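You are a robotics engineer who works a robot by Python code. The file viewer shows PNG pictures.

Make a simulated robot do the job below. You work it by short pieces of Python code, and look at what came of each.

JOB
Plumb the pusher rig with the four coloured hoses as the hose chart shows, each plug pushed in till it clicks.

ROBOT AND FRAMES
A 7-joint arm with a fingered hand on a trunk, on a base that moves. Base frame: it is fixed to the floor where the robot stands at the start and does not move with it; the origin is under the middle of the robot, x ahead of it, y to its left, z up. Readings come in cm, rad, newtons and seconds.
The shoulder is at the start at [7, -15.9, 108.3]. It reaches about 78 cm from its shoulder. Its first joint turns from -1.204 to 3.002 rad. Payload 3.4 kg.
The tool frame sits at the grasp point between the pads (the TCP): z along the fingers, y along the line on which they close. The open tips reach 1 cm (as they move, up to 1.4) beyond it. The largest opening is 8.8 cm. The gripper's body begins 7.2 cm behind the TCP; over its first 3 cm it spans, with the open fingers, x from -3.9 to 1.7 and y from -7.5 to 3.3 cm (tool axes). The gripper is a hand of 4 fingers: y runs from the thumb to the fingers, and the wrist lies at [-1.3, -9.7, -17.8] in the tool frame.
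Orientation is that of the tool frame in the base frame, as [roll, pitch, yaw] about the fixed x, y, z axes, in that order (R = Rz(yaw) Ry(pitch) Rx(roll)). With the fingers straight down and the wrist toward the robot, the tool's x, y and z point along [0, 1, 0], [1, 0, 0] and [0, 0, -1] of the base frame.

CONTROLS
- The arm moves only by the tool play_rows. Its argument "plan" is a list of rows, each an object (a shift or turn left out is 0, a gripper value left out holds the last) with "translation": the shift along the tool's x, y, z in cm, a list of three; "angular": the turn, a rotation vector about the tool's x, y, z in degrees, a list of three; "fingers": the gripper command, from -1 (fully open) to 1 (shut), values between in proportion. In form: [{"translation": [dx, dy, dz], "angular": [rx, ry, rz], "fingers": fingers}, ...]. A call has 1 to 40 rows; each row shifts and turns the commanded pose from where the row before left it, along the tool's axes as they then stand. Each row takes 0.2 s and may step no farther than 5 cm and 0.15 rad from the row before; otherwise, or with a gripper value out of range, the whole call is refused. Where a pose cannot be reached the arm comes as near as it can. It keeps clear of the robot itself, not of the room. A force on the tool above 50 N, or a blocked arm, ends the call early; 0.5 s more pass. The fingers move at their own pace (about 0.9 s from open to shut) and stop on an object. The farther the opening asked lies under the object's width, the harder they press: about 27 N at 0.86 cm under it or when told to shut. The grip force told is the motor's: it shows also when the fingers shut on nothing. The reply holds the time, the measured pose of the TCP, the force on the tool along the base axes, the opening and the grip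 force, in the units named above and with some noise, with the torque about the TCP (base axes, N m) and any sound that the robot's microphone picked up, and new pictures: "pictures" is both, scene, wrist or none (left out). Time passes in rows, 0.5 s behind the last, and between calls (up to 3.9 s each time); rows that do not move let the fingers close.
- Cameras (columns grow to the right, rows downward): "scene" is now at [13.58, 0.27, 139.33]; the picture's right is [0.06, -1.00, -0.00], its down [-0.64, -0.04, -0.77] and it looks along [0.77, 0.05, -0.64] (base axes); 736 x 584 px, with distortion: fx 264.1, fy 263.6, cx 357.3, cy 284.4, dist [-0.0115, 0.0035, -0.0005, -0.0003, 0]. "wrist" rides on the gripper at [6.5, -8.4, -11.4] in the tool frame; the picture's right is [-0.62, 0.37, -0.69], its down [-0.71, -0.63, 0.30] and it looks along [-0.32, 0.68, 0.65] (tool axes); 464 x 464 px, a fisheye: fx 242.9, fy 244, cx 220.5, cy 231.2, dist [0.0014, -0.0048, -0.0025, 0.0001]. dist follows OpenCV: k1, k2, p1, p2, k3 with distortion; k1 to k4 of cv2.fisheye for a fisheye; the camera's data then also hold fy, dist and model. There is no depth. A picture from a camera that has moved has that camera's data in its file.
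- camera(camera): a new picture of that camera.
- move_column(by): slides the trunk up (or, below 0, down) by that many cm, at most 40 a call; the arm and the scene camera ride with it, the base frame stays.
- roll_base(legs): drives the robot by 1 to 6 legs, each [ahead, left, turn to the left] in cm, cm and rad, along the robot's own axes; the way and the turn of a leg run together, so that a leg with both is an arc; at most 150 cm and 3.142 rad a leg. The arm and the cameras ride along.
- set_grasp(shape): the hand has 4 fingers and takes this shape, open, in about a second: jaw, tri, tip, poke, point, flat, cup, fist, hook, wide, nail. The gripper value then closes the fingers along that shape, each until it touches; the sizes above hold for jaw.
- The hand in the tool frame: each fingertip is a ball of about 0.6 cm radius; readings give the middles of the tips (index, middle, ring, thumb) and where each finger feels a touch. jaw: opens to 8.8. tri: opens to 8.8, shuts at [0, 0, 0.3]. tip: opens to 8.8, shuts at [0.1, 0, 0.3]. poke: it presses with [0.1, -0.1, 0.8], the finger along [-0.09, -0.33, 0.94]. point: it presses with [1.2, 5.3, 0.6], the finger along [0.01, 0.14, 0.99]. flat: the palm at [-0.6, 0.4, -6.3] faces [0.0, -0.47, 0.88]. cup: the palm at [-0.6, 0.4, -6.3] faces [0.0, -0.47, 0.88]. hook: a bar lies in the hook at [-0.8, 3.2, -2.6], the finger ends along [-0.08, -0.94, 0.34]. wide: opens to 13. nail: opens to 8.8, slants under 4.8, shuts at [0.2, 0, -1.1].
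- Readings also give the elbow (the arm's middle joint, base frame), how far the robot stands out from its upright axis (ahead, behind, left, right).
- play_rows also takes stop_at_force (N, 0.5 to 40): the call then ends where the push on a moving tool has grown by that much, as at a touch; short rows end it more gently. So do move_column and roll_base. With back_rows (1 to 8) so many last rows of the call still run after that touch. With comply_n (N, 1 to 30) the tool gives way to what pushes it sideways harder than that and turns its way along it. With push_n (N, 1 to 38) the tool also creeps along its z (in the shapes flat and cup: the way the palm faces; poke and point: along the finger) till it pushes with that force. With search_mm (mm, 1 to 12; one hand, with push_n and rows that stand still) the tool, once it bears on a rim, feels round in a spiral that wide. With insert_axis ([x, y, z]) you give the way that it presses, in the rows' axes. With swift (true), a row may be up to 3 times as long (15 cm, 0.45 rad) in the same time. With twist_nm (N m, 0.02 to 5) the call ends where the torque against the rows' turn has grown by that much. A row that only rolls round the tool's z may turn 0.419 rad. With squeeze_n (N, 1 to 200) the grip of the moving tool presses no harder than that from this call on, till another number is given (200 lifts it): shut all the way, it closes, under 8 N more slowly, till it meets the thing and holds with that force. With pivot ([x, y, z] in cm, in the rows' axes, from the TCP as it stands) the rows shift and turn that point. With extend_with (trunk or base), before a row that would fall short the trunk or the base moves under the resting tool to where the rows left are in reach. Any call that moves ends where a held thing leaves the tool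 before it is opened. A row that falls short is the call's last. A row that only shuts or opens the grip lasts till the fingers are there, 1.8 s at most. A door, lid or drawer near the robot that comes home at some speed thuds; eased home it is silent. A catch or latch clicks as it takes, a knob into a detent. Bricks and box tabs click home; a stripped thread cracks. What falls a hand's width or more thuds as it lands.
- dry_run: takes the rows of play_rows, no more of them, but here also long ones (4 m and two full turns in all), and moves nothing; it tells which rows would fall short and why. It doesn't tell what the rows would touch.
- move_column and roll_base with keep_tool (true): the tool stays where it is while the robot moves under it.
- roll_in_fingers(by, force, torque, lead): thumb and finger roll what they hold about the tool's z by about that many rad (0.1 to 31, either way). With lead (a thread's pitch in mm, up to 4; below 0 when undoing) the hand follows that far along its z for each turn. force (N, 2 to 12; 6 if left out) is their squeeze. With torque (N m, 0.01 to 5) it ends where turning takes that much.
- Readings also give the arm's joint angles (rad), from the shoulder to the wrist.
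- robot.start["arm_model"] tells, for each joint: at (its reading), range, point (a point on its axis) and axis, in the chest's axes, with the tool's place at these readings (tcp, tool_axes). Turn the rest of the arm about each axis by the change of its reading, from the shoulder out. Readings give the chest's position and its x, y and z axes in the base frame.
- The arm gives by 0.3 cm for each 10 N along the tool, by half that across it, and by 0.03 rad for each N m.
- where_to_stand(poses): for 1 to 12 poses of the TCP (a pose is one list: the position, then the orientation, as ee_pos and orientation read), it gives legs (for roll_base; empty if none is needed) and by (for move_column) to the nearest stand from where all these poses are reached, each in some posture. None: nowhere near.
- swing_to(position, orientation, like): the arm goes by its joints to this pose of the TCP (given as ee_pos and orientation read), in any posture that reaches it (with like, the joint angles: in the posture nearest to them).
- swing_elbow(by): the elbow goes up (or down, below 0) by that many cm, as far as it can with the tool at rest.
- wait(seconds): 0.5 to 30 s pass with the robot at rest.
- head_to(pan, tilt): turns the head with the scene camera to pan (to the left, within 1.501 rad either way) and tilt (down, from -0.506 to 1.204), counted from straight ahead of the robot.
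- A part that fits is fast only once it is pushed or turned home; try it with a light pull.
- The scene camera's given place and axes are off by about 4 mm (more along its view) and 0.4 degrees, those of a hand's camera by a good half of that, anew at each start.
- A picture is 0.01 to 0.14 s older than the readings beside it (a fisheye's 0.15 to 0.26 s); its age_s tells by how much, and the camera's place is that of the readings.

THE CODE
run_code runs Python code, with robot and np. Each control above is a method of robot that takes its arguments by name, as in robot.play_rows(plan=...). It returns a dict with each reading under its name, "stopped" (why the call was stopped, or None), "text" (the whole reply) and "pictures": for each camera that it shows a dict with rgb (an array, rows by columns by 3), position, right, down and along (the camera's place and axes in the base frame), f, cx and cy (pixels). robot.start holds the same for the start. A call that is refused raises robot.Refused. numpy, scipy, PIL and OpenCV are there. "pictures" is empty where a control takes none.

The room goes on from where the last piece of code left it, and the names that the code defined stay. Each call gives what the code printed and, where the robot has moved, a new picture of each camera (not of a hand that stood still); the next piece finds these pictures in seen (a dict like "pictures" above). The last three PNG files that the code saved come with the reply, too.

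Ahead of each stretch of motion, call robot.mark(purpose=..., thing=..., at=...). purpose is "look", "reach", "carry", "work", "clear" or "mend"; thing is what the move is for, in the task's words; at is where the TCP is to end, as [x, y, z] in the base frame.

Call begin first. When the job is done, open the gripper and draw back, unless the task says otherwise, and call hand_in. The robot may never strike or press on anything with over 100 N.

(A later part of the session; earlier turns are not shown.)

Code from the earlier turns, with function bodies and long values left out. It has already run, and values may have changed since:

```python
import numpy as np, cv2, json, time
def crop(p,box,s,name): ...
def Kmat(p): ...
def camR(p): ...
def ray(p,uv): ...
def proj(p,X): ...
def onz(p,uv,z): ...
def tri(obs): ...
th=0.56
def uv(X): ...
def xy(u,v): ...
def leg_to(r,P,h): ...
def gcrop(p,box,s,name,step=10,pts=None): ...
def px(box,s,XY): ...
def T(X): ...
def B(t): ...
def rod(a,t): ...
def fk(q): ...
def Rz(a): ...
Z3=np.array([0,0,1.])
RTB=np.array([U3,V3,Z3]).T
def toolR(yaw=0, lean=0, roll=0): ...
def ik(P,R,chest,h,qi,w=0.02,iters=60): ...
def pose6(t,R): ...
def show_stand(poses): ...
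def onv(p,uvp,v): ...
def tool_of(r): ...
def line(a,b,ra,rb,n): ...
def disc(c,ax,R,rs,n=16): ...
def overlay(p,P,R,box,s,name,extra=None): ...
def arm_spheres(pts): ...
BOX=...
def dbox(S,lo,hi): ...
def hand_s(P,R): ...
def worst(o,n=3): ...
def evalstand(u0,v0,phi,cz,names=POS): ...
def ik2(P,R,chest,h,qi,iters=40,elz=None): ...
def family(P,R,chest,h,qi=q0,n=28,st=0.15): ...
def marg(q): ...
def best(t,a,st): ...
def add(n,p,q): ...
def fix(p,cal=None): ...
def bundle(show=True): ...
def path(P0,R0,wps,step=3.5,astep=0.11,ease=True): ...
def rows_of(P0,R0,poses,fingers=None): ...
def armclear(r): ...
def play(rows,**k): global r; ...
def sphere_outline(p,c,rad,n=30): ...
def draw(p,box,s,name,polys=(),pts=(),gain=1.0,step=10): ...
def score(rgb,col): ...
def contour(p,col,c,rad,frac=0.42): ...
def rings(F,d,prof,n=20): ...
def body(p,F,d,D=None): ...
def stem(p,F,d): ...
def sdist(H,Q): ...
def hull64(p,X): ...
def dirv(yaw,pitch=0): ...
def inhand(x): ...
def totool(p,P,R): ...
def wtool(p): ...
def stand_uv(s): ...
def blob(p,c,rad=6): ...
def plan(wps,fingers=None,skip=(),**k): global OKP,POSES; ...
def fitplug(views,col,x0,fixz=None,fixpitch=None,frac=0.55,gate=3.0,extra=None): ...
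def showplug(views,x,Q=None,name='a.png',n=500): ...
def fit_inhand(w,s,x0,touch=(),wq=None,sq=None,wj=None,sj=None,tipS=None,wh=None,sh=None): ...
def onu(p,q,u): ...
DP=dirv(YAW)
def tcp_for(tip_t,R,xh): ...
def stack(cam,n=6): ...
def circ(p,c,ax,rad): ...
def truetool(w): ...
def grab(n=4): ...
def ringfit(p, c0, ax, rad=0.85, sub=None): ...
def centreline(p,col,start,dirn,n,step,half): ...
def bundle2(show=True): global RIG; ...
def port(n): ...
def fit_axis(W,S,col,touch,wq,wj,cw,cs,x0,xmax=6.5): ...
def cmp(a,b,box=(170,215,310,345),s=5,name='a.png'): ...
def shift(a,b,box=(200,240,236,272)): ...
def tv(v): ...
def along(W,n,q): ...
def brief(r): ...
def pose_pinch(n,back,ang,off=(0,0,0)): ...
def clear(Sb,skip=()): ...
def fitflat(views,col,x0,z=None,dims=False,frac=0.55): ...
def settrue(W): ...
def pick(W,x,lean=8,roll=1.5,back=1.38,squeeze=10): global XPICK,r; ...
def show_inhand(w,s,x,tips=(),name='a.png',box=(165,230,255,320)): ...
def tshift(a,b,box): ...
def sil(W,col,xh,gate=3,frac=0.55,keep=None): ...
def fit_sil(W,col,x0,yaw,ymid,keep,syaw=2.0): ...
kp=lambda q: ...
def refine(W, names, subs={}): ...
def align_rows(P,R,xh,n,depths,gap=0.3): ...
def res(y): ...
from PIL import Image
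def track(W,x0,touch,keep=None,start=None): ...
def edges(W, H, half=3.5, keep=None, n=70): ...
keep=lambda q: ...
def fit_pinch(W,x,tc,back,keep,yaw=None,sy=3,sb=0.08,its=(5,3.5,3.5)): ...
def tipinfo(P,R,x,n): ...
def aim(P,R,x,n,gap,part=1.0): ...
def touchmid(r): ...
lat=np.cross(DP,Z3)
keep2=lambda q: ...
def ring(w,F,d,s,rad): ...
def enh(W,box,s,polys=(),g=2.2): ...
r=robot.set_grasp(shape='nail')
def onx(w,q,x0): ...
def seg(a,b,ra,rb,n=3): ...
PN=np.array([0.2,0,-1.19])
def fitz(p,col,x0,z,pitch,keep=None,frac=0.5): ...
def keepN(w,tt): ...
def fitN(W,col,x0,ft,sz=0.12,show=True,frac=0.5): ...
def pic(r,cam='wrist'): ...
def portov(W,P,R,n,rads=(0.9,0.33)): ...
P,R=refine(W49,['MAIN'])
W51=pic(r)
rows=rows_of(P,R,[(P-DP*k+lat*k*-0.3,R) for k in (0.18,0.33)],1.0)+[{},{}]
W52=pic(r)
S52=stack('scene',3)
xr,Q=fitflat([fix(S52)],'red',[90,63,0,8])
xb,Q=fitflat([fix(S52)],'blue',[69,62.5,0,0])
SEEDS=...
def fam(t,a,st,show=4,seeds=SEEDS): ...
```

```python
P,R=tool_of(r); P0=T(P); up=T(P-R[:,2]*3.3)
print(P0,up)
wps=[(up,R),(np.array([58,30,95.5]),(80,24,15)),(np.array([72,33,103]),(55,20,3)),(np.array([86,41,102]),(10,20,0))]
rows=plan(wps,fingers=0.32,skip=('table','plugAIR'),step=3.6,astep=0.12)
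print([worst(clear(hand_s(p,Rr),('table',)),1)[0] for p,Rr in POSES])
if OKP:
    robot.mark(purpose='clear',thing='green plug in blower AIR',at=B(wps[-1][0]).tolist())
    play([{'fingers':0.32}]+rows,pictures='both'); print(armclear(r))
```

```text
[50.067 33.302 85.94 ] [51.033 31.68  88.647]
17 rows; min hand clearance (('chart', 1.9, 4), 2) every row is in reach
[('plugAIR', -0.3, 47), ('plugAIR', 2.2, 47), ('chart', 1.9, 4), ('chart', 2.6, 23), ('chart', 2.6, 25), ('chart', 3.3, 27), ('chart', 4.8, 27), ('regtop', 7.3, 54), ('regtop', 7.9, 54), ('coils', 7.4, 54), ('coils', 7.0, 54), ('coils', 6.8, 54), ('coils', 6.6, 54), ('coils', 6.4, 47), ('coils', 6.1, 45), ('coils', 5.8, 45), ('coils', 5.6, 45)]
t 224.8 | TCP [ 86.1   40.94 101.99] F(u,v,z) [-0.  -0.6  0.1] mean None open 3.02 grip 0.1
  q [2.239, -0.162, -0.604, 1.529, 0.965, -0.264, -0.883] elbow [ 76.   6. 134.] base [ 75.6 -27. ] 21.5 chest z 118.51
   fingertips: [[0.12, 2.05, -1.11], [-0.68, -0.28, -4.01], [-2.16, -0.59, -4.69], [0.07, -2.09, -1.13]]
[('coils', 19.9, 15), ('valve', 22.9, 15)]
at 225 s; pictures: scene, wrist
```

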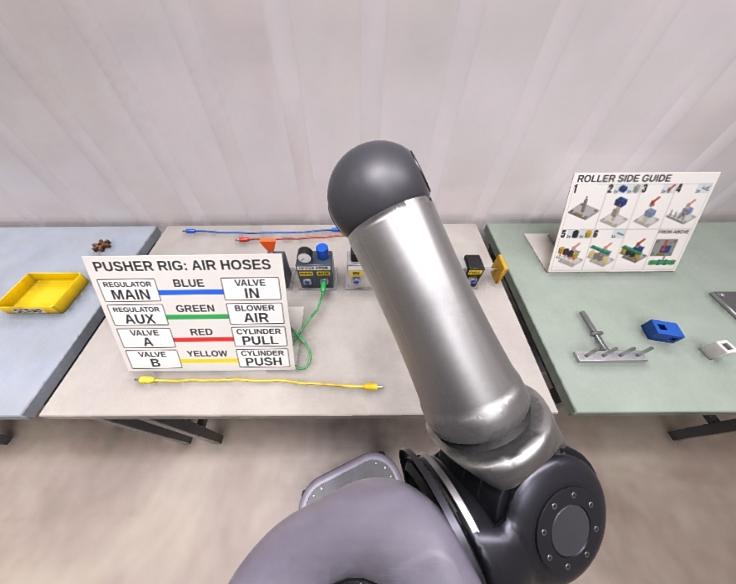

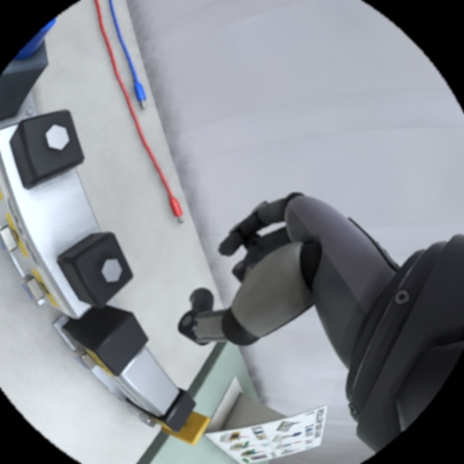

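```python
W53=pic(r); xr,Q=fitflat([fix(W53)],'red',xr); print(xr)
COL='red'
def hover(x,lean=20,roll=0,back=1.55,h=2.8):
    Rg=toolR(x[3],lean,roll); c=B(x[:3])-back*dirv(x[3],x[4]); return T(c+Z3*h-Rg@PN),Rg
Ph,Rg=hover(xr); print(Ph)
robot.mark(purpose='reach',thing='red hose plug',at=B(Ph).tolist())
hd=r['robot x, y, heading'][2]
r=robot.roll_base(legs=[leg_to(r,xy(77,-8),hd)]); brief(r)
rows=plan([(Ph+[-0.3,-0.3,5],Rg),(Ph,Rg)],skip=('table',),step=3.0)
if OKP:
    play(rows,pictures='wrist'); print(armclear(r))
    W54,S54=grab(3)
    xr2,q,b=fitz(fix(W54),'red',xr,82.82,0); print(xr2,b)
    showplug([fix(W54),fix(S54)],xr2,[q,()],n=600)
```

```text
[89.778 62.205 82.82   3.468  0.   ]
[88.825 62.147 84.57 ]
t 226.8 | TCP [ 87.36  60.38 101.87] F(u,v,z) [ 0.2 -0.6  0.4] mean None open 3.02 grip 0.0
  q [2.238, -0.162, -0.604, 1.527, 0.965, -0.262, -0.883] elbow [ 77.  25. 134.] base [77.  -8.1] 22.1 chest z 118.49
   fingertips: [[0.12, 2.05, -1.11], [-0.68, -0.28, -4.01], [-2.16, -0.59, -4.69], [0.07, -2.09, -1.13]]
8 rows; min hand clearance (('wall', 3.8, 50), 6) every row is in reach
t 228.8 | TCP [88.64 62.15 84.63] F(u,v,z) [-0.1 -0.   0.4] mean None open 3.02 grip 0.1
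  q [1.758, -0.045, -0.565, 1.215, 1.018, -0.061, -0.71] elbow [ 78.  31. 121.] base [77. -8.] 22.1 chest z 118.49
   fingertips: [[0.12, 2.05, -1.11], [-0.68, -0.28, -4.01], [-2.16, -0.59, -4.69], [0.07, -2.09, -1.13]]
[('coils', 7.7, 14), ('valve', 10.2, 15)]
[89.568 61.961 82.82   4.146  0.   ] -0.14528583105338555
at 229 s; pictures: scene, wrist, a.png
```

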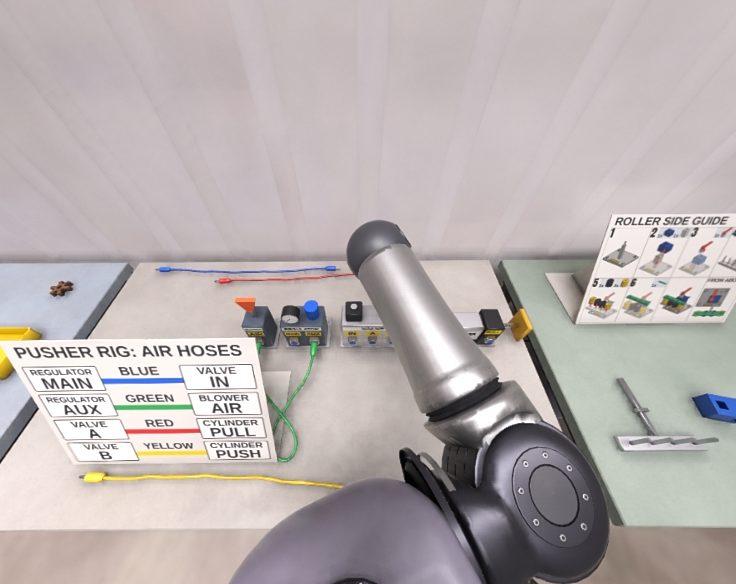

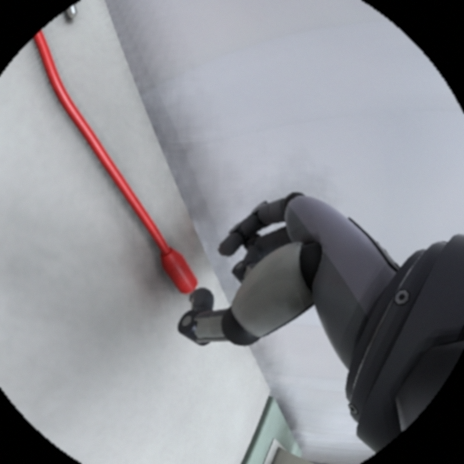

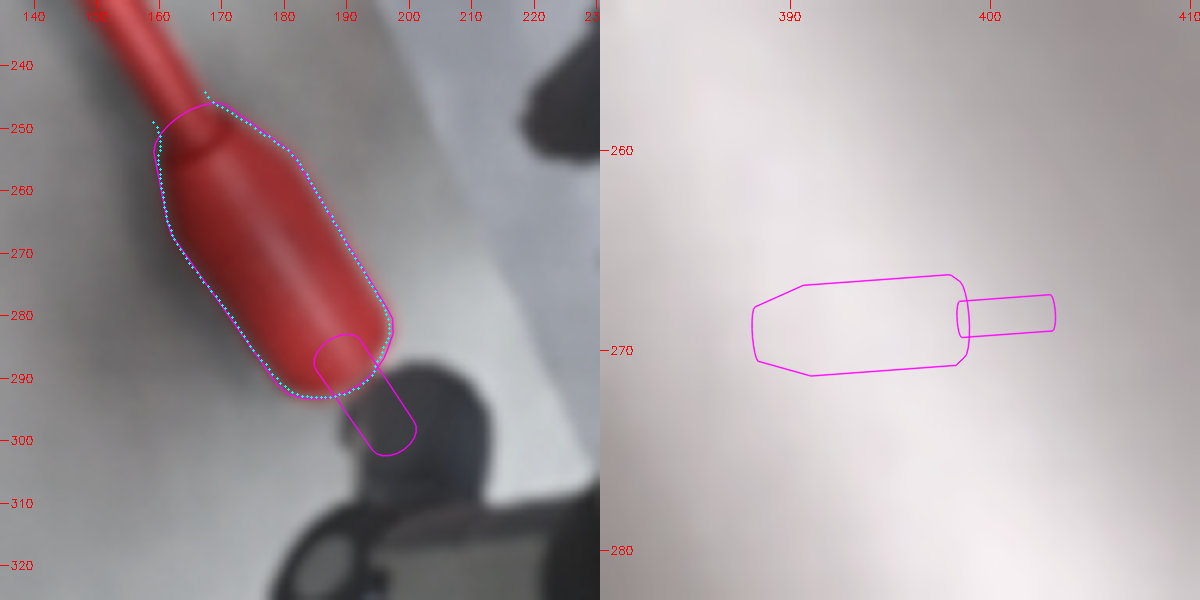

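```python
def pickN(W,x,thing,lean=22,roll=0.5,back=1.5,f=0.32,dyaw=0,off=(0,0,0)):
    P,R=W['tool']
    Rg=toolR(x[3]+dyaw,lean,roll); c=B(x[:3])-back*dirv(x[3],x[4])+RTB@np.array(off,float); c[2]=83.4
    P1=c-Rg@PN
    poses=path(P,R,[(P1+Z3*1.2,Rg),(P1,Rg)],step=0.7,astep=0.06,ease=False)+[(P1-Z3*0.14*k,Rg) for k in range(1,9)]
    rows=rows_of(P,R,poses,f); txt=robot.dry_run(plan=rows)['text'].split('fingertips')[0]
    print(len(rows),worst(clear(hand_s(P1-Z3*0.5,Rg),('table',)),2),txt)
    if not txt.startswith('every row'): return False
    robot.mark(purpose='reach',thing=thing,at=(P1-Z3*0.5).tolist())
    play(rows,stop_at_force=2.2); Pm,Rm=tool_of(r); zb=(Pm+Rm@PN)[2]; print('ball z %.2f'%zb)
    if zb>83.25 or r['stopped'] is None: print('unexpected height'); return False
    play([{'fingers':1.0},{},{}],squeeze_n=5,push_n=3,pictures='wrist'); return True
if pickN(W54,xr2,'red hose plug'):
    W55=stack('wrist',3); W55['tool']=truetool(W55)
    x55,im=fitN(W55,COL,np.array([-1.2,-0.1,-0.55,0,22.]),r['fingertips'])
    Image.fromarray(np.hstack([im,draw(W55,(180,232,255,322),8,None,gain=1.4)])).save('a.png')
```

```text
12 [('wall', 4.1, 50), ('coils', 6.9, 0)] every row is in reach

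t 231.8 | TCP [88.78 61.9  81.72] F(u,v,z) [-1.  -0.6  0.4] mean None open 3.06 grip 0.1
  q [1.66, -0.061, -0.585, 1.161, 1.026, -0.012, -0.679] elbow [ 78.  31. 119.] base [77. -8.] 22.1 chest z 118.44
   fingertips: [[0.12, 2.05, -1.11], [-0.68, -0.28, -4.01], [-2.16, -0.59, -4.69], [0.09, -2.23, -1.24]]
   touch: [[0.43, 1.84, -0.39], -, -, [0.61, -1.8, -0.42]]
   stopped in row 12: the force on the tool changed by as much as was asked; the commanded pose now lies on the row's line, as far along as the tool got
ball z 82.75
t 233.6 | TCP [88.79 61.83 81.71] F(u,v,z) [-0.2  0.4  3. ] mean [0.1 0.3 3.4] open 1.24 grip 5.3
  q [1.662, -0.058, -0.579, 1.162, 1.023, -0.007, -0.681] elbow [ 78.  31. 119.] base [77. -8.] 22.1 chest z 118.44
   fingertips: [[0.32, 1.0, -1.07], [-0.69, -0.35, -4.5], [-2.13, -0.55, -5.06], [0.17, -1.48, -1.21]]
   touch: [[0.36, 0.73, -0.86], -, -, [0.31, -0.85, -1.07]]
x [-1.21 -0.36 -0.6  -4.23 22.76  0.6 ] tip [-2.59 -0.46 -0.02] back 1.56 axis-mid [-0.02 -0.01 -0.06] rms 0.51 120
at 234 s; pictures: scene, wrist, a.png
```

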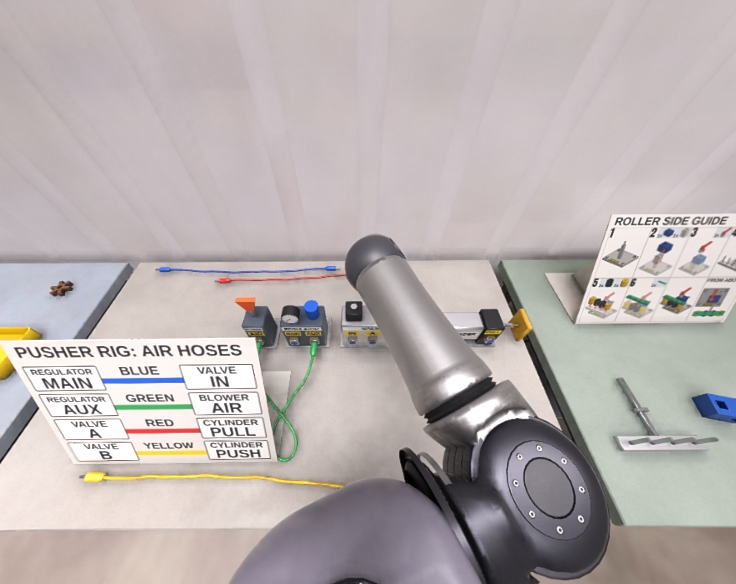

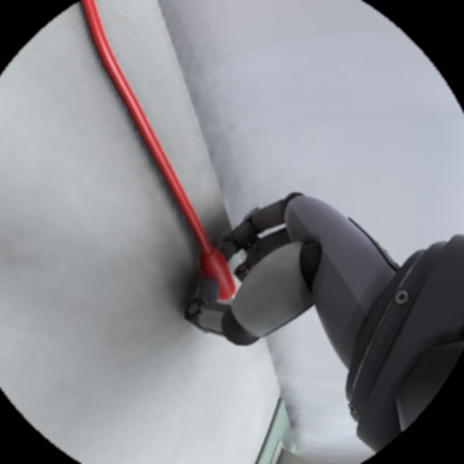

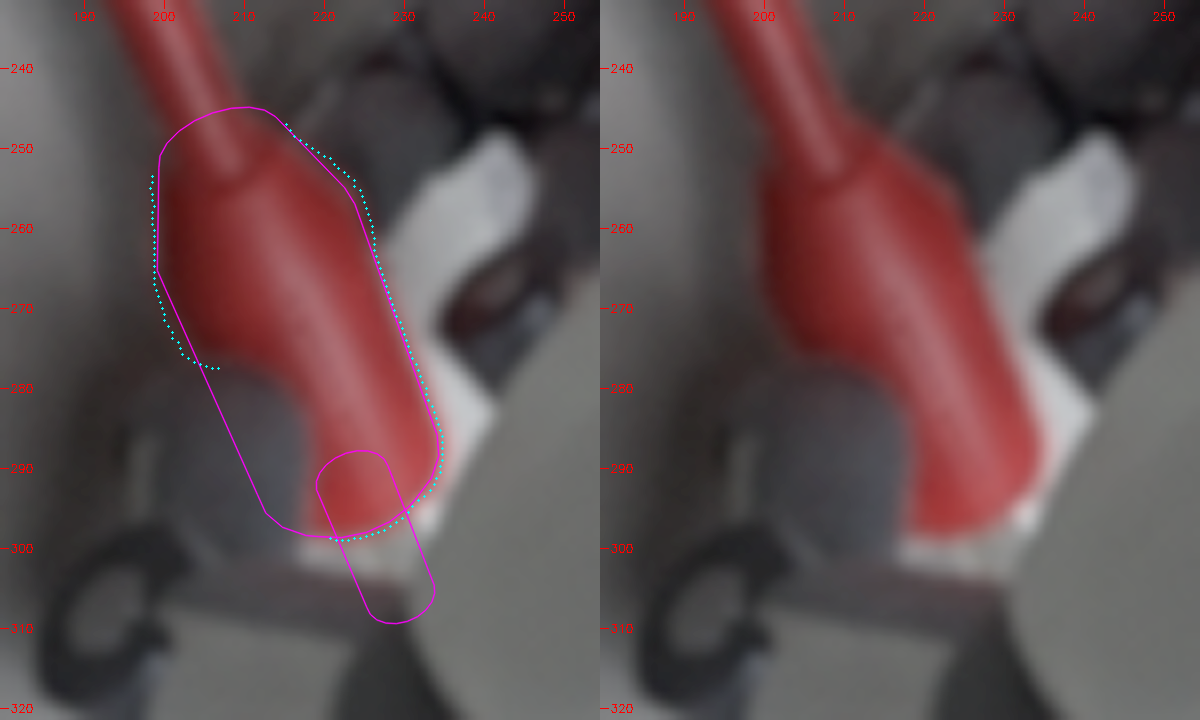

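```python
settrue(W55); P0=T(tool_of(r)[0])
wps=[(P0+[0,0,2.5],(4,23,0.5)),(np.array([90,59,100]),(18,36,0)),(np.array([91.5,56,125]),(48,62,0)),(np.array([92,54,150.5]),(72,85,0))]
rows=plan(wps,fingers=1.0,skip=('table',),step=3.2,astep=0.11)
for t,a in wps[1:]: print(t,a); fam(t,a,(77,-8,22,118.5))
```

```text
24 rows; min hand clearance (('wall', 4.1, 50), 0) every row is in reach
[ 90  59 100] (18, 36, 0)
      [ 2.27  0.82  0.44  1.66 -2.15 -0.93  0.92] m 0.7 clr 15.6 elbow [101.  27. 129.] z range 101 136
      [ 2.22  0.88  0.53  1.66  0.96  0.98 -2.26] m 0.74 clr 15.6 elbow [102.  27. 128.] z range 101 136
[ 91.5  56.  125. ] (48, 62, 0)
      [ 2.29  1.32  1.29  1.92 -2.27 -1.24 -0.22] m 0.59 clr 22.3 elbow [110.  21. 124.] z range 112 143
      [1.39 1.25 2.32 1.92 0.74 1.41 2.75] m 0.25 clr 19.7 elbow [109.  24. 119.] z range 112 145
[ 92.   54.  150.5] (72, 85, 0)
      [ 2.29  1.13  1.88  1.47 -1.91 -1.15 -1.14] m 0.68 clr 25.8 elbow [107.  23. 129.] z range 126 145
      [2.29 1.13 1.88 1.47 1.23 1.15 2.  ] m 0.68 clr 25.8 elbow [107.  23. 129.] z range 126 145
at 234 s; pictures: scene, wrist
```

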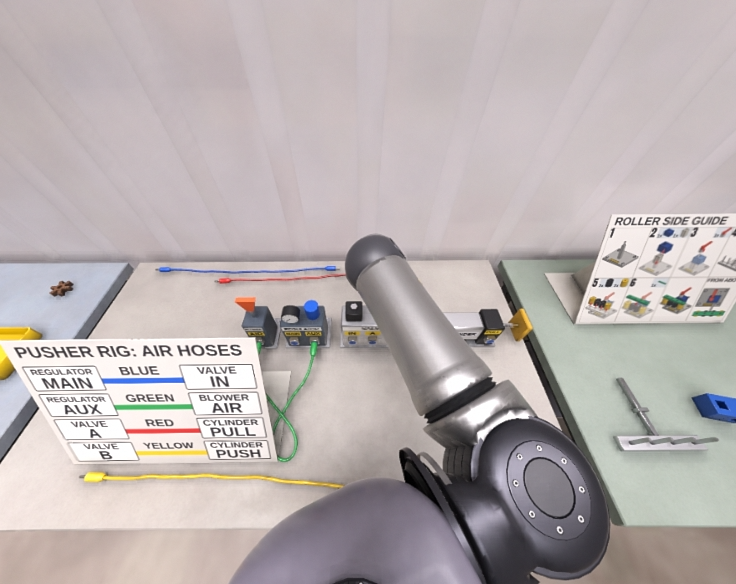

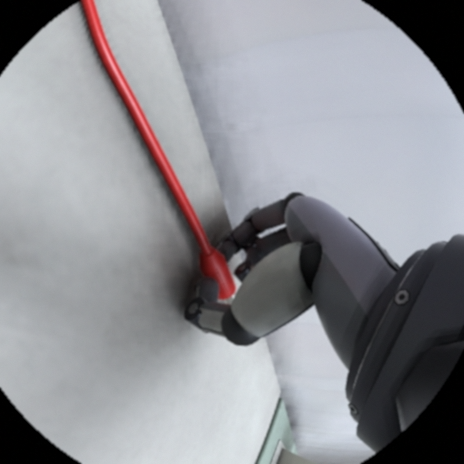

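```python
db=np.array([86.5-77,-32+8,0])
w2=[(np.array([102,25,141]),(80,80,0)),(np.array([96,12,124]),(89,62,0)),(np.array([83,15,103]),(92,38,0)),(np.array([79.2,30,86]),(89,22,0))]
allw=wps+[(t-db,a) for t,a in w2]
P,R=tool_of(r); ps=path(P,R,[(B(t),toolR(*a)) for t,a in allw],step=5.5,astep=0.2,ease=False); print(len(ps))
d=robot.dry_run(plan=rows_of(P,R,ps)); print(d['text']); print([k for k in d])
for t,a in w2: print(t,a); fam(t,a,(86.5,-32,22,118.5))
```

```text
28
would fall short: row 16, 17, 18, 19, 20, 21, 22, 23, 24, 25, 26, 27, 28 (row 16: the arm would meet the robot's body; short by 2.1 cm and 0.035 rad; another posture of the arm reaches the last pose; with extend_with the robot looks for a place from which the rows are in reach)
fingertips at the last pose, as now bent (base frame): [[127.5, -29.5, 86.8], [127.9, -30.8, 90.3], [128.9, -30.5, 91.4], [128.8, -31.5, 86.9]]
['stopped', 'text', 'would fall short', 'fingertips at the last pose, as now bent (base frame)', 'pictures']
[102  25 141] (80, 80, 0)
      [ 2.26  1.48  1.82  1.87 -1.7  -1.09 -1.09] m 0.64 clr 35.0 elbow [123.  -6. 123.] z range 121 132
      [2.26 1.48 1.82 1.87 1.45 1.09 2.06] m 0.64 clr 35.0 elbow [123.  -6. 123.] z range 121 132
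[ 96  12 124] (89, 62, 0)
     none; best margin 0.0
[ 83  15 103] (92, 38, 0)
      [ 2.04  1.41  1.05  2.42 -2.11 -0.72 -0.18] m 0.09 clr 32.1 elbow [121.  -3. 121.] z range 114 144
      [1.6  1.43 1.51 2.42 1.04 0.77 2.91] m 0.09 clr 31.8 elbow [121.  -3. 119.] z range 114 144
[79.2 30.  86. ] (89, 22, 0)
      [ 1.72  0.73  0.79  1.39 -0.73 -0.24 -1.28] m 1.13 clr 10.8 elbow [106.   7. 120.] z range 102 126
      [1.57 0.81 1.05 1.39 2.   0.34 2.13] m 0.86 clr 10.8 elbow [108.   7. 117.] z range 99 126
at 234 s; pictures: scene, wrist
```

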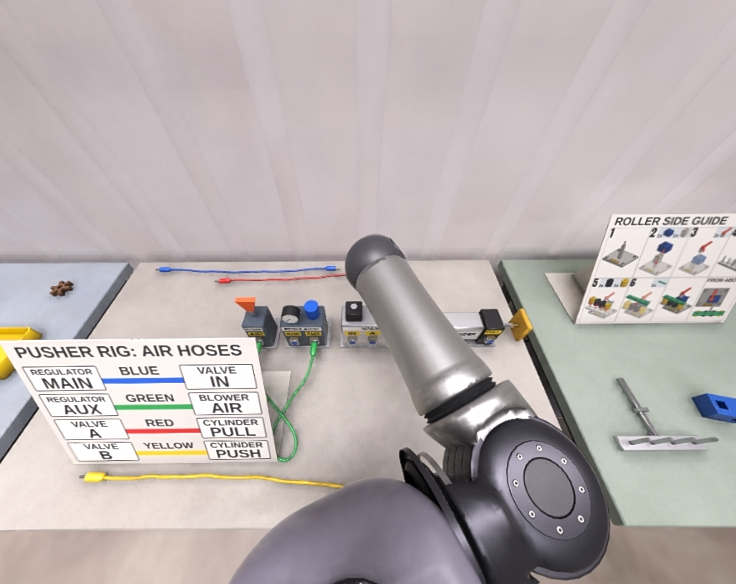

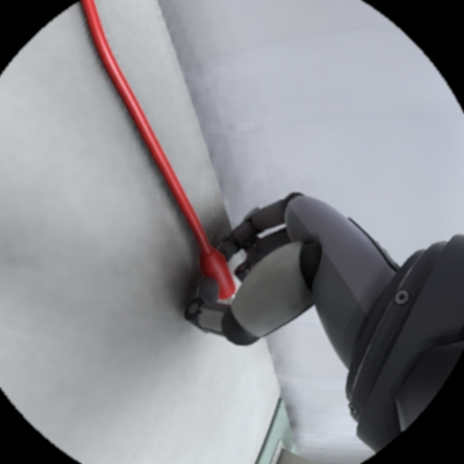

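```python
def dry(allw,step=5.5,astep=0.2):
    P,R=tool_of(r); ps=path(P,R,[(B(t),toolR(*a) if len(np.shape(a))==1 else a) for t,a in allw],step=step,astep=astep,ease=False)
    d=robot.dry_run(plan=rows_of(P,R,ps)); t=d['text'].split('fingertips')[0].strip()
    import re; m=re.search(r'row (\d+)',t)
    print(len(ps),t[:260],T(ps[int(m.group(1))-1][0]).round(0) if m and not t.startswith('every') else ''); return t.startswith('every')
for top in [(72,85,0),(60,70,0),(85,75,0),(45,80,0)]:
  for bs in [(86.5,-32),(86.5,-35)]:
    db=np.array([bs[0]-77,bs[1]+8,0])
    w1=wps[:2]+[(np.array([91.5,56,125]),(top[0]*0.67,top[1]*0.73,0)),(np.array([92,55,150.5]),top)]
    w2=[(np.array([103,27,140]),(top[0]+5,top[1]-12,0)),(np.array([93,24,121]),(85,42,0)),(np.array([82,24,102]),(90,28,0)),(np.array([79.2,30,86]),(89,22,0))]
    print(top,bs,end=' '); dry(w1+[(t-db,a) for t,a in w2])
```

```text
(72, 85, 0) (86.5, -32) 27 would fall short: row 18, 19, 20, 21, 22, 23, 24, 25, 26, 27 (row 18: the arm would meet the robot's body; short by 3.4 cm and 0.087 rad; another posture of the arm reaches the last pose; with extend_with the robot looks for a place from which the rows are in  [ 88.  49. 128.]
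(72, 85, 0) (86.5, -35) 27 would fall short: row 19, 20, 21, 22, 23, 24, 25, 26, 27 (row 19: joint 2, 6 at its end (1 is at the shoulder); short by 2.0 cm and 0.035 rad; another posture of the arm reaches the last pose; with extend_with the robot looks for a place from which the rows ar [ 85.  51. 124.]
(60, 70, 0) (86.5, -32) 27 would fall short: row 18, 19, 20, 21, 22, 23, 24, 25, 26, 27 (row 18: the arm would meet the robot's body; short by 2.3 cm and 0.052 rad; another posture of the arm reaches the last pose; with extend_with the robot looks for a place from which the rows are in  [ 88.  49. 128.]
(60, 70, 0) (86.5, -35) 26 every row is in reach 
(85, 75, 0) (86.5, -32) 27 every row is in reach 
(85, 75, 0) (86.5, -35) 27 every row is in reach 
(45, 80, 0) (86.5, -32) 27 would fall short: row 18, 19, 20, 21, 22, 23, 24, 25, 26, 27 (row 18: joint 2, 6 at its end (1 is at the shoulder); short by 0.8 cm and 0.035 rad; another posture of the arm reaches the last pose; with extend_with the robot looks for a place from which the row [ 88.  49. 128.]
(45, 80, 0) (86.5, -35) 26 would fall short: row 19, 20, 21, 22, 23, 24, 25, 26 (row 19: joint 2, 6 at its end (1 is at the shoulder); short by 5.4 cm and 0.157 rad; another posture of the arm reaches the last pose; with extend_with the robot looks for a place from which the rows are in [ 83.  51. 120.]
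at 234 s; pictures: scene, wrist
```

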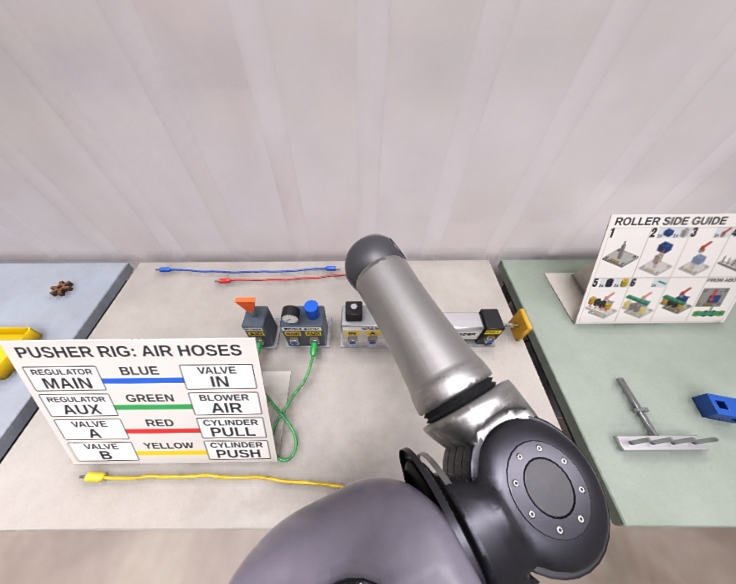

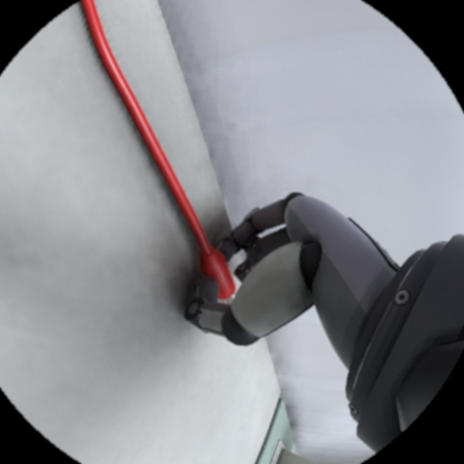

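```python
P0=T(tool_of(r)[0])
robot.mark(purpose='carry',thing='red hose, over the rig to valve A',at=B([92,55,150.5]).tolist())
rows=plan([(P0+[0,0,2.5],(4,23,0.5)),(np.array([90,59,100]),(18,36,0))],fingers=1.0,skip=('table',),step=2.6,astep=0.1)
if OKP:
    play(rows,squeeze_n=11,pictures='wrist')
    W56=pic(r); x56,im=fitN(W56,COL,x55,r['fingertips']); Image.fromarray(im).save('a.png')
    if abs(x56[4]-x55[4])<12 and abs(x56[3])<15 and x56[2]<x55[2]+0.3 and r['opening']>0.8:
        rows=plan([(np.array([91.5,56,125]),(57,55,0)),(np.array([92,55,150.5]),(85,75,0))],fingers=1.0,skip=('table',),step=2.6,astep=0.11)
        if OKP:
            play(rows,pictures='both'); W57=pic(r); x57,im2=fitN(W57,COL,x56,r['fingertips']); Image.fromarray(np.hstack([im,im2])).save('a.png')
```

```text
9 rows; min hand clearance (('wall', 4.1, 50), 0) every row is in reach
t 236.0 | TCP [ 89.92  58.92 100.01] F(u,v,z) [0.3 0.8 0. ] mean None open 1.01 grip 4.2
  q [2.258, -0.143, -0.492, 1.681, 0.696, 0.077, -0.904] elbow [ 78.  25. 134.] base [77. -8.] 22.1 chest z 118.44
   fingertips: [[0.19, 1.07, -0.96], [-0.68, -0.21, -4.81], [-2.1, -0.46, -5.52], [0.23, -1.35, -1.03]]
   touch: [[0.32, 0.61, -1.06], -, -, [0.18, -0.93, -1.1]]
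x [-1.47 -0.3  -0.66 -5.38 13.42 -0.13] tip [-2.92 -0.44 -0.31] back 1.72 axis-mid [-0.01 -0.01 -0.06] rms 0.61 109
21 rows; min hand clearance (('wall', 8.1, 50), 0) every row is in reach
t 242.2 | TCP [ 92.09  54.96 150.42] F(u,v,z) [ 0.7  0.5 -0.6] mean None open 1.02 grip 10.4
  q [2.765, -0.082, -1.206, 1.148, -1.482, 1.326, 0.569] elbow [ 85.  16. 144.] base [77. -8.] 22.1 chest z 118.57
   fingertips: [[0.3, 0.93, -1.12], [-0.72, -0.23, -4.96], [-2.15, -0.24, -5.54], [0.19, -1.29, -1.2]]
   touch: [[0.36, 0.62, -1.16], -, -, [0.28, -0.89, -1.2]]
x [-1.48 -0.06 -0.85  4.8   9.6   0.04] tip [-2.95  0.07 -0.6 ] back 1.76 axis-mid [ 0.   -0.02  0.02] rms 0.72 109
at 243 s; pictures: scene, wrist, a.png
```

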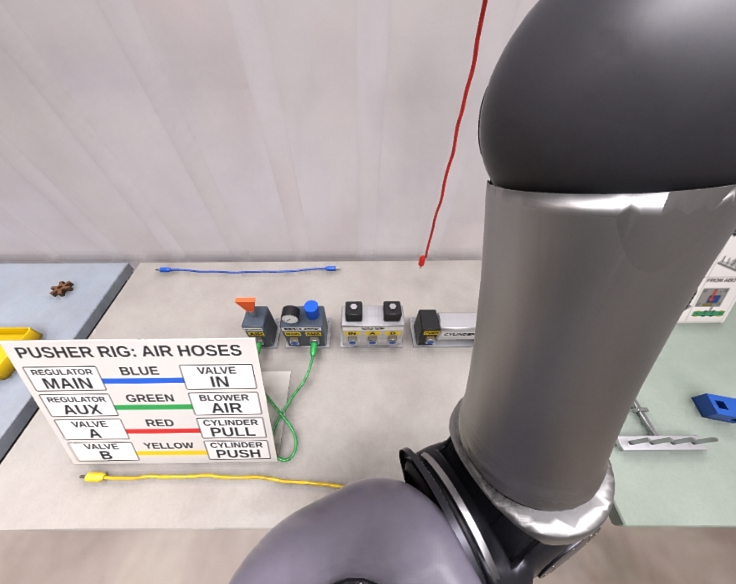

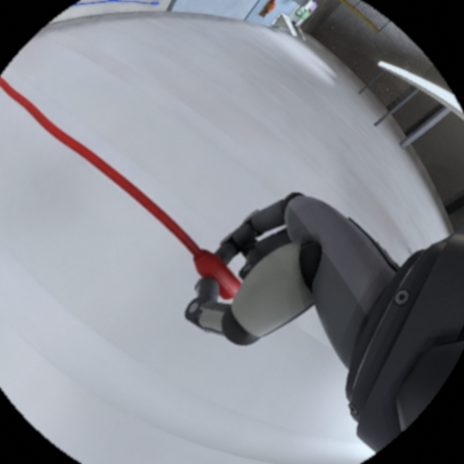

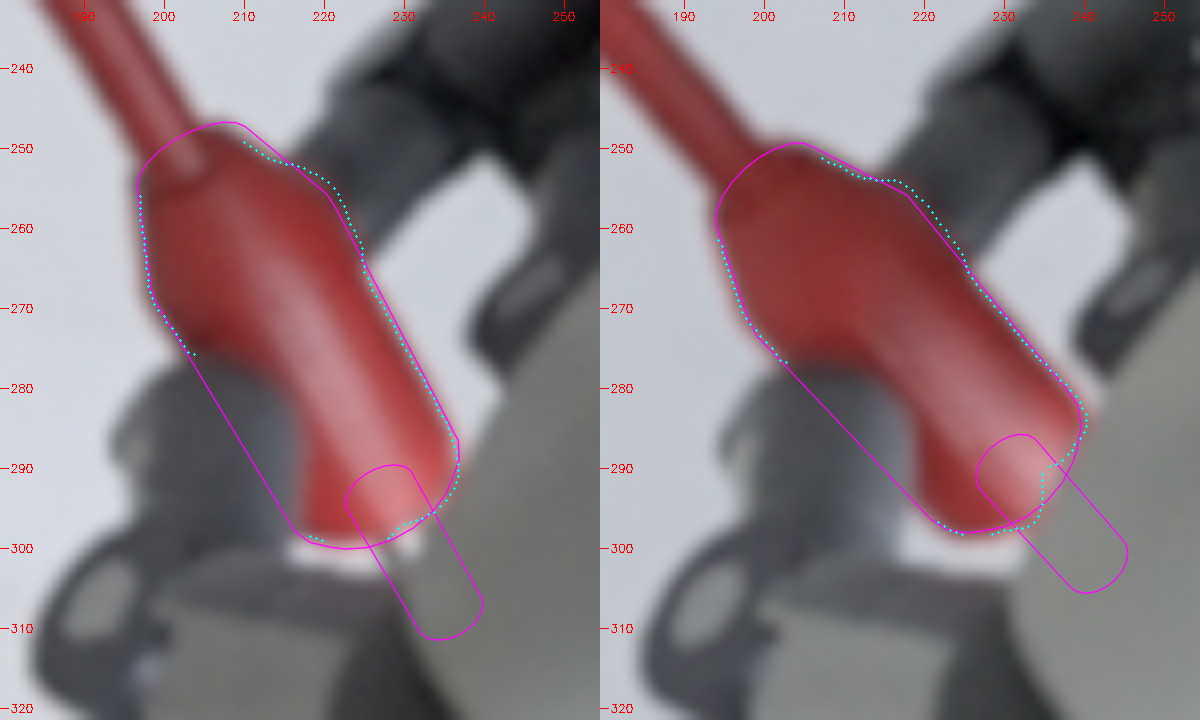

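```python
S=stack('scene',1); s=fix(S)
draw(S,(390,220,460,300),10,'a.png')
c=blob(S,(423,262)); print(c)
for v in (48,51,54): print(v,T(onv(s,(422,268),v)))
db=np.array([86.5-77,-33+8,0])
w2=[(np.array([103,27,140]),(88,63,0)),(np.array([93,24,121]),(88,42,0)),(np.array([82,24,102]),(90,24,0)),(np.array([79.2,30,86]),(89,12,0))]
dry([(t-db,a) for t,a in w2],3.5,0.12)
```

```text
[422.804 257.454]
48 [-15.796  64.415  98.561]
51 [-17.728  66.981  95.193]
54 [-19.66   69.547  91.825]
21 every row is in reach
at 248 s; pictures: scene, wrist, a.png
```

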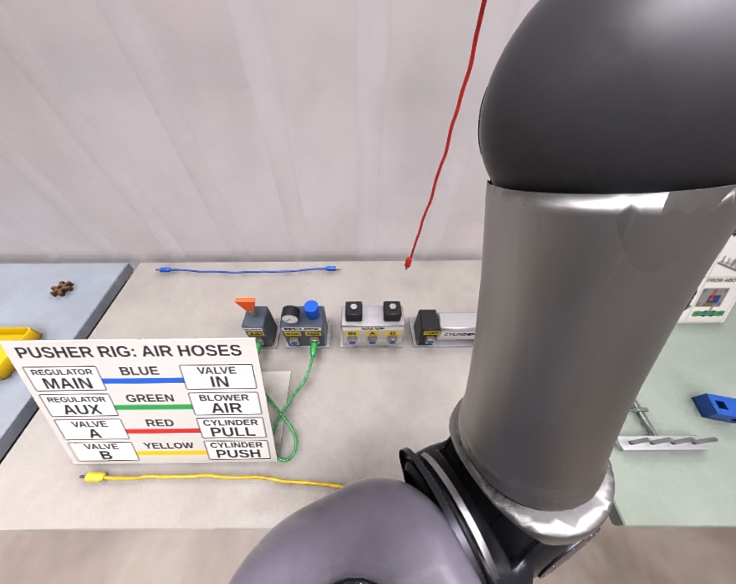

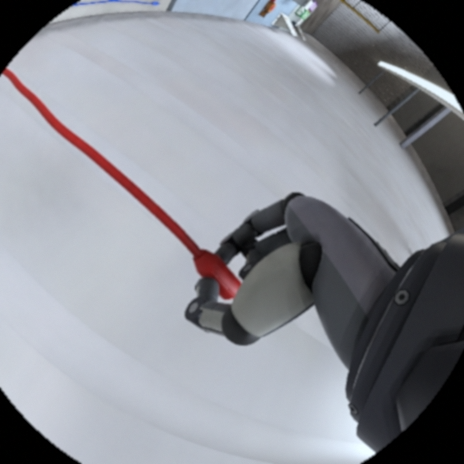

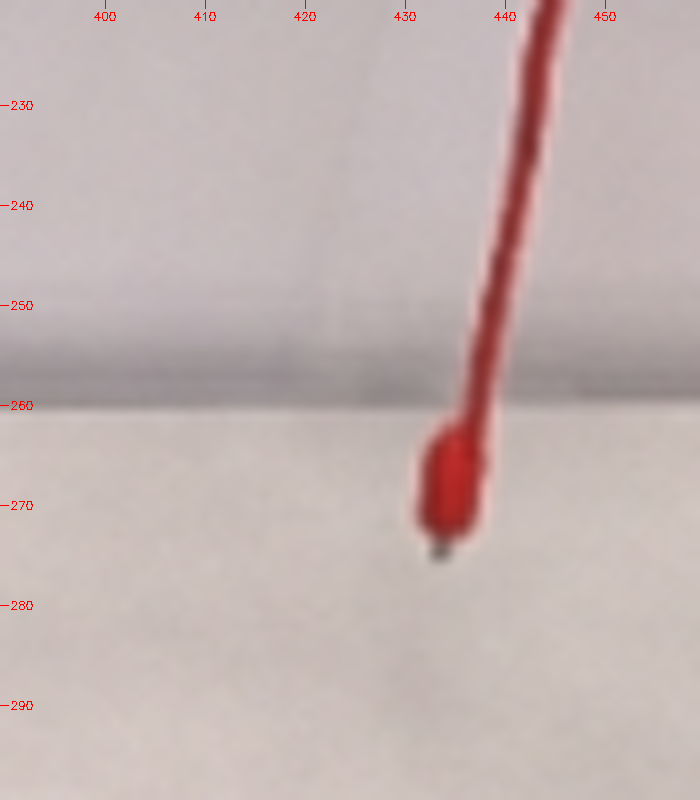

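```python
hd=r['robot x, y, heading'][2]
robot.mark(purpose='carry',thing='red hose, over the rig to valve A',at=B([101.5,30,150.5]).tolist())
r=robot.roll_base(legs=[leg_to(r,xy(86.5,-33),hd)]); brief(r)
S=pic(r,'scene'); s=fix(S)
def colblobs(S,col,thr=0.25):
    m=(score(S['rgb'],col)>thr).astype(np.uint8); n,l,st,cen=cv2.connectedComponentsWithStats(m); return [(st[i].tolist()) for i in range(1,n) if st[i,4]>15]
print(colblobs(S,'red'))
```

```text
t 251.4 | TCP [101.47  30.31 150.43] F(u,v,z) [ 0.3 -0.1 -0.2] mean None open 1.01 grip 5.0
  q [2.765, -0.084, -1.204, 1.152, -1.482, 1.325, 0.565] elbow [ 94. -10. 144.] base [ 85.9 -32.4] 22.4 chest z 118.49
   fingertips: [[0.29, 1.06, -1.03], [-0.76, -0.23, -4.8], [-2.14, -0.35, -5.45], [0.19, -1.42, -1.17]]
   touch: [[0.31, 0.59, -1.01], -, -, [0.14, -0.88, -1.19]]
[[430, 0, 56, 280, 1211], [226, 226, 16, 14, 154], [75, 233, 13, 5, 24], [456, 246, 6, 23, 70], [141, 317, 57, 5, 238]]
at 252 s; pictures: scene, wrist
```

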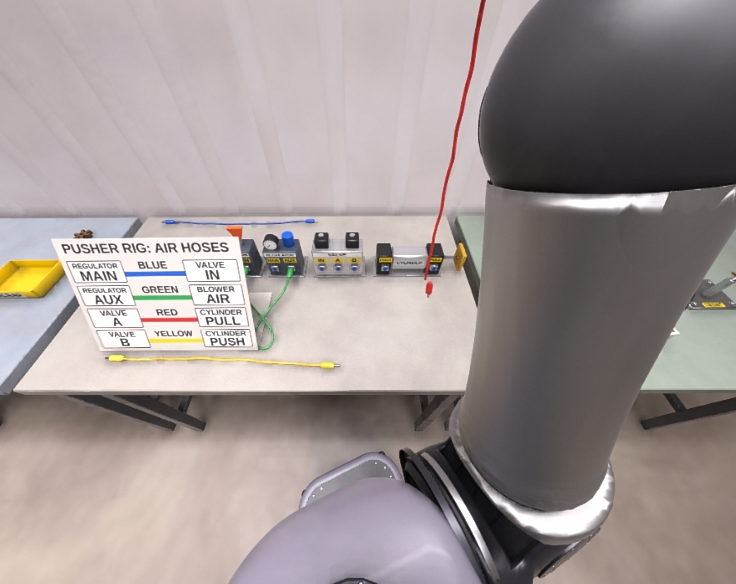

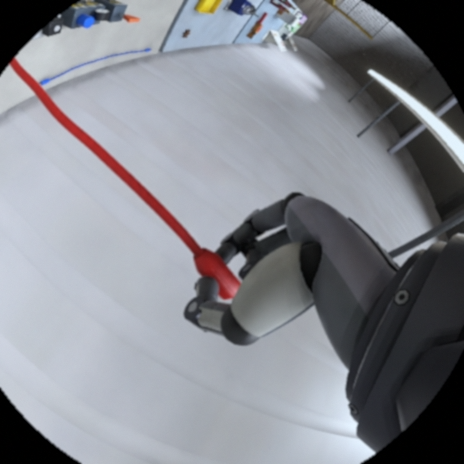

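```python
w2=[(np.array([103,26.5,140]),(88,63,0)),(np.array([89,23,123]),(88,42,0)),(np.array([80.5,24,103]),(89,24,0)),(np.array([79.3,27.5,91]),(89,15,0))]
rows=plan(w2,fingers=1.0,skip=('table',),step=2.8,astep=0.11)
if OKP:
    robot.mark(purpose='carry',thing='red hose plug to valve A',at=B(w2[-1][0]).tolist())
    play(rows,pictures='both'); print(armclear(r)); W58=pic(r); x58,im=fitN(W58,COL,x57,r['fingertips']); Image.fromarray(im).save('a.png')
```

```text
26 rows; min hand clearance (('valve', 6.0, 63), 25) would fall short: row 11, 12 (row 11: the arm would meet the robot's body; short by 1.2 cm and 0.017 rad; another posture of the arm reaches the last pose; with extend_with the robot looks for a place from which the rows are in reach)
at 257 s; pictures: scene, wrist
```

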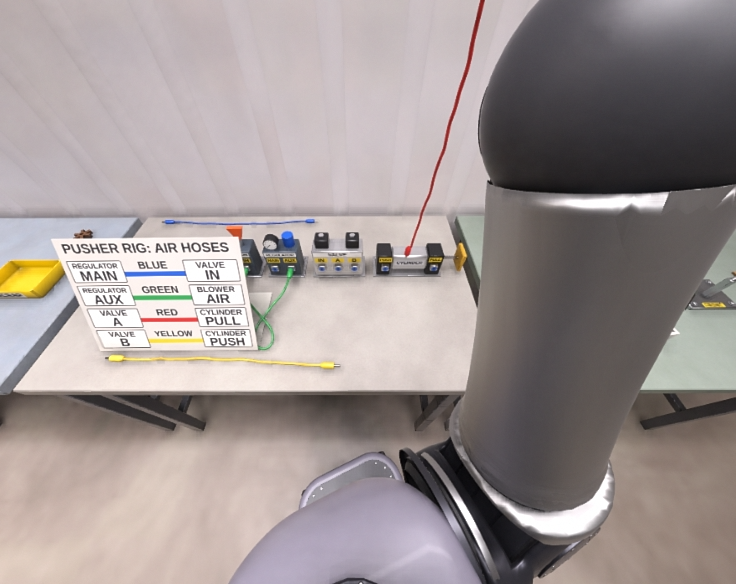

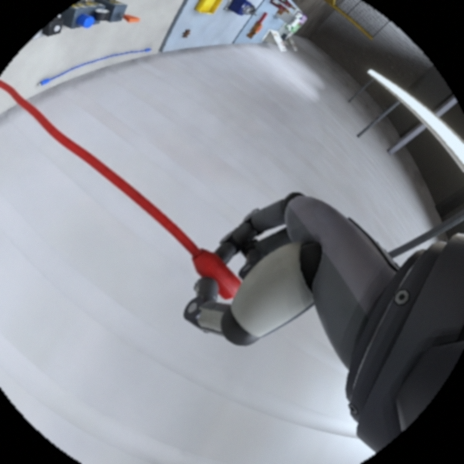

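```python
for vv,ll in [(25,40),(26,36),(27,34)]:
    w2=[(np.array([103,27,140]),(88,60,0)),(np.array([90,vv,123]),(88,ll,0)),(np.array([80.5,vv,103]),(89,22,0)),(np.array([79.3,27.5,91]),(89,15,0))]
    rows=plan(w2,fingers=1.0,skip=('table',),step=2.8,astep=0.11)
    if OKP: break
if OKP:
    robot.mark(purpose='carry',thing='red hose plug to valve A',at=B(w2[-1][0]).tolist())
    play(rows,pictures='both'); print(armclear(r)); W58=pic(r); x58,im=fitN(W58,COL,x57,r['fingertips']); Image.fromarray(im).save('a.png')
```

```text
26 rows; min hand clearance (('valve', 6.0, 63), 25) every row is in reach
t 267.4 | TCP [79.3  27.57 90.86] F(u,v,z) [-0.4 -0.1 -0.1] mean None open 1.0 grip 5.3
  q [2.075, -0.068, -0.328, 1.491, -1.595, 0.812, 0.579] elbow [ 87.   4. 130.] base [ 85.9 -32.4] 22.4 chest z 118.48
   fingertips: [[0.31, 0.96, -0.87], [-0.76, -0.23, -4.8], [-2.14, -0.35, -5.45], [0.15, -1.37, -1.08]]
   touch: [[0.23, 0.66, -1.11], -, -, [0.21, -0.88, -1.13]]
[('coils', 14.3, 15), ('valve', 15.6, 15)]
x [-1.38  0.03 -1.06  7.96  1.17 -0.03] tip [-2.86  0.24 -1.03] back 1.62 axis-mid [-0.    0.01 -0.12] rms 0.89 125
at 268 s; pictures: scene, wrist, a.png
```

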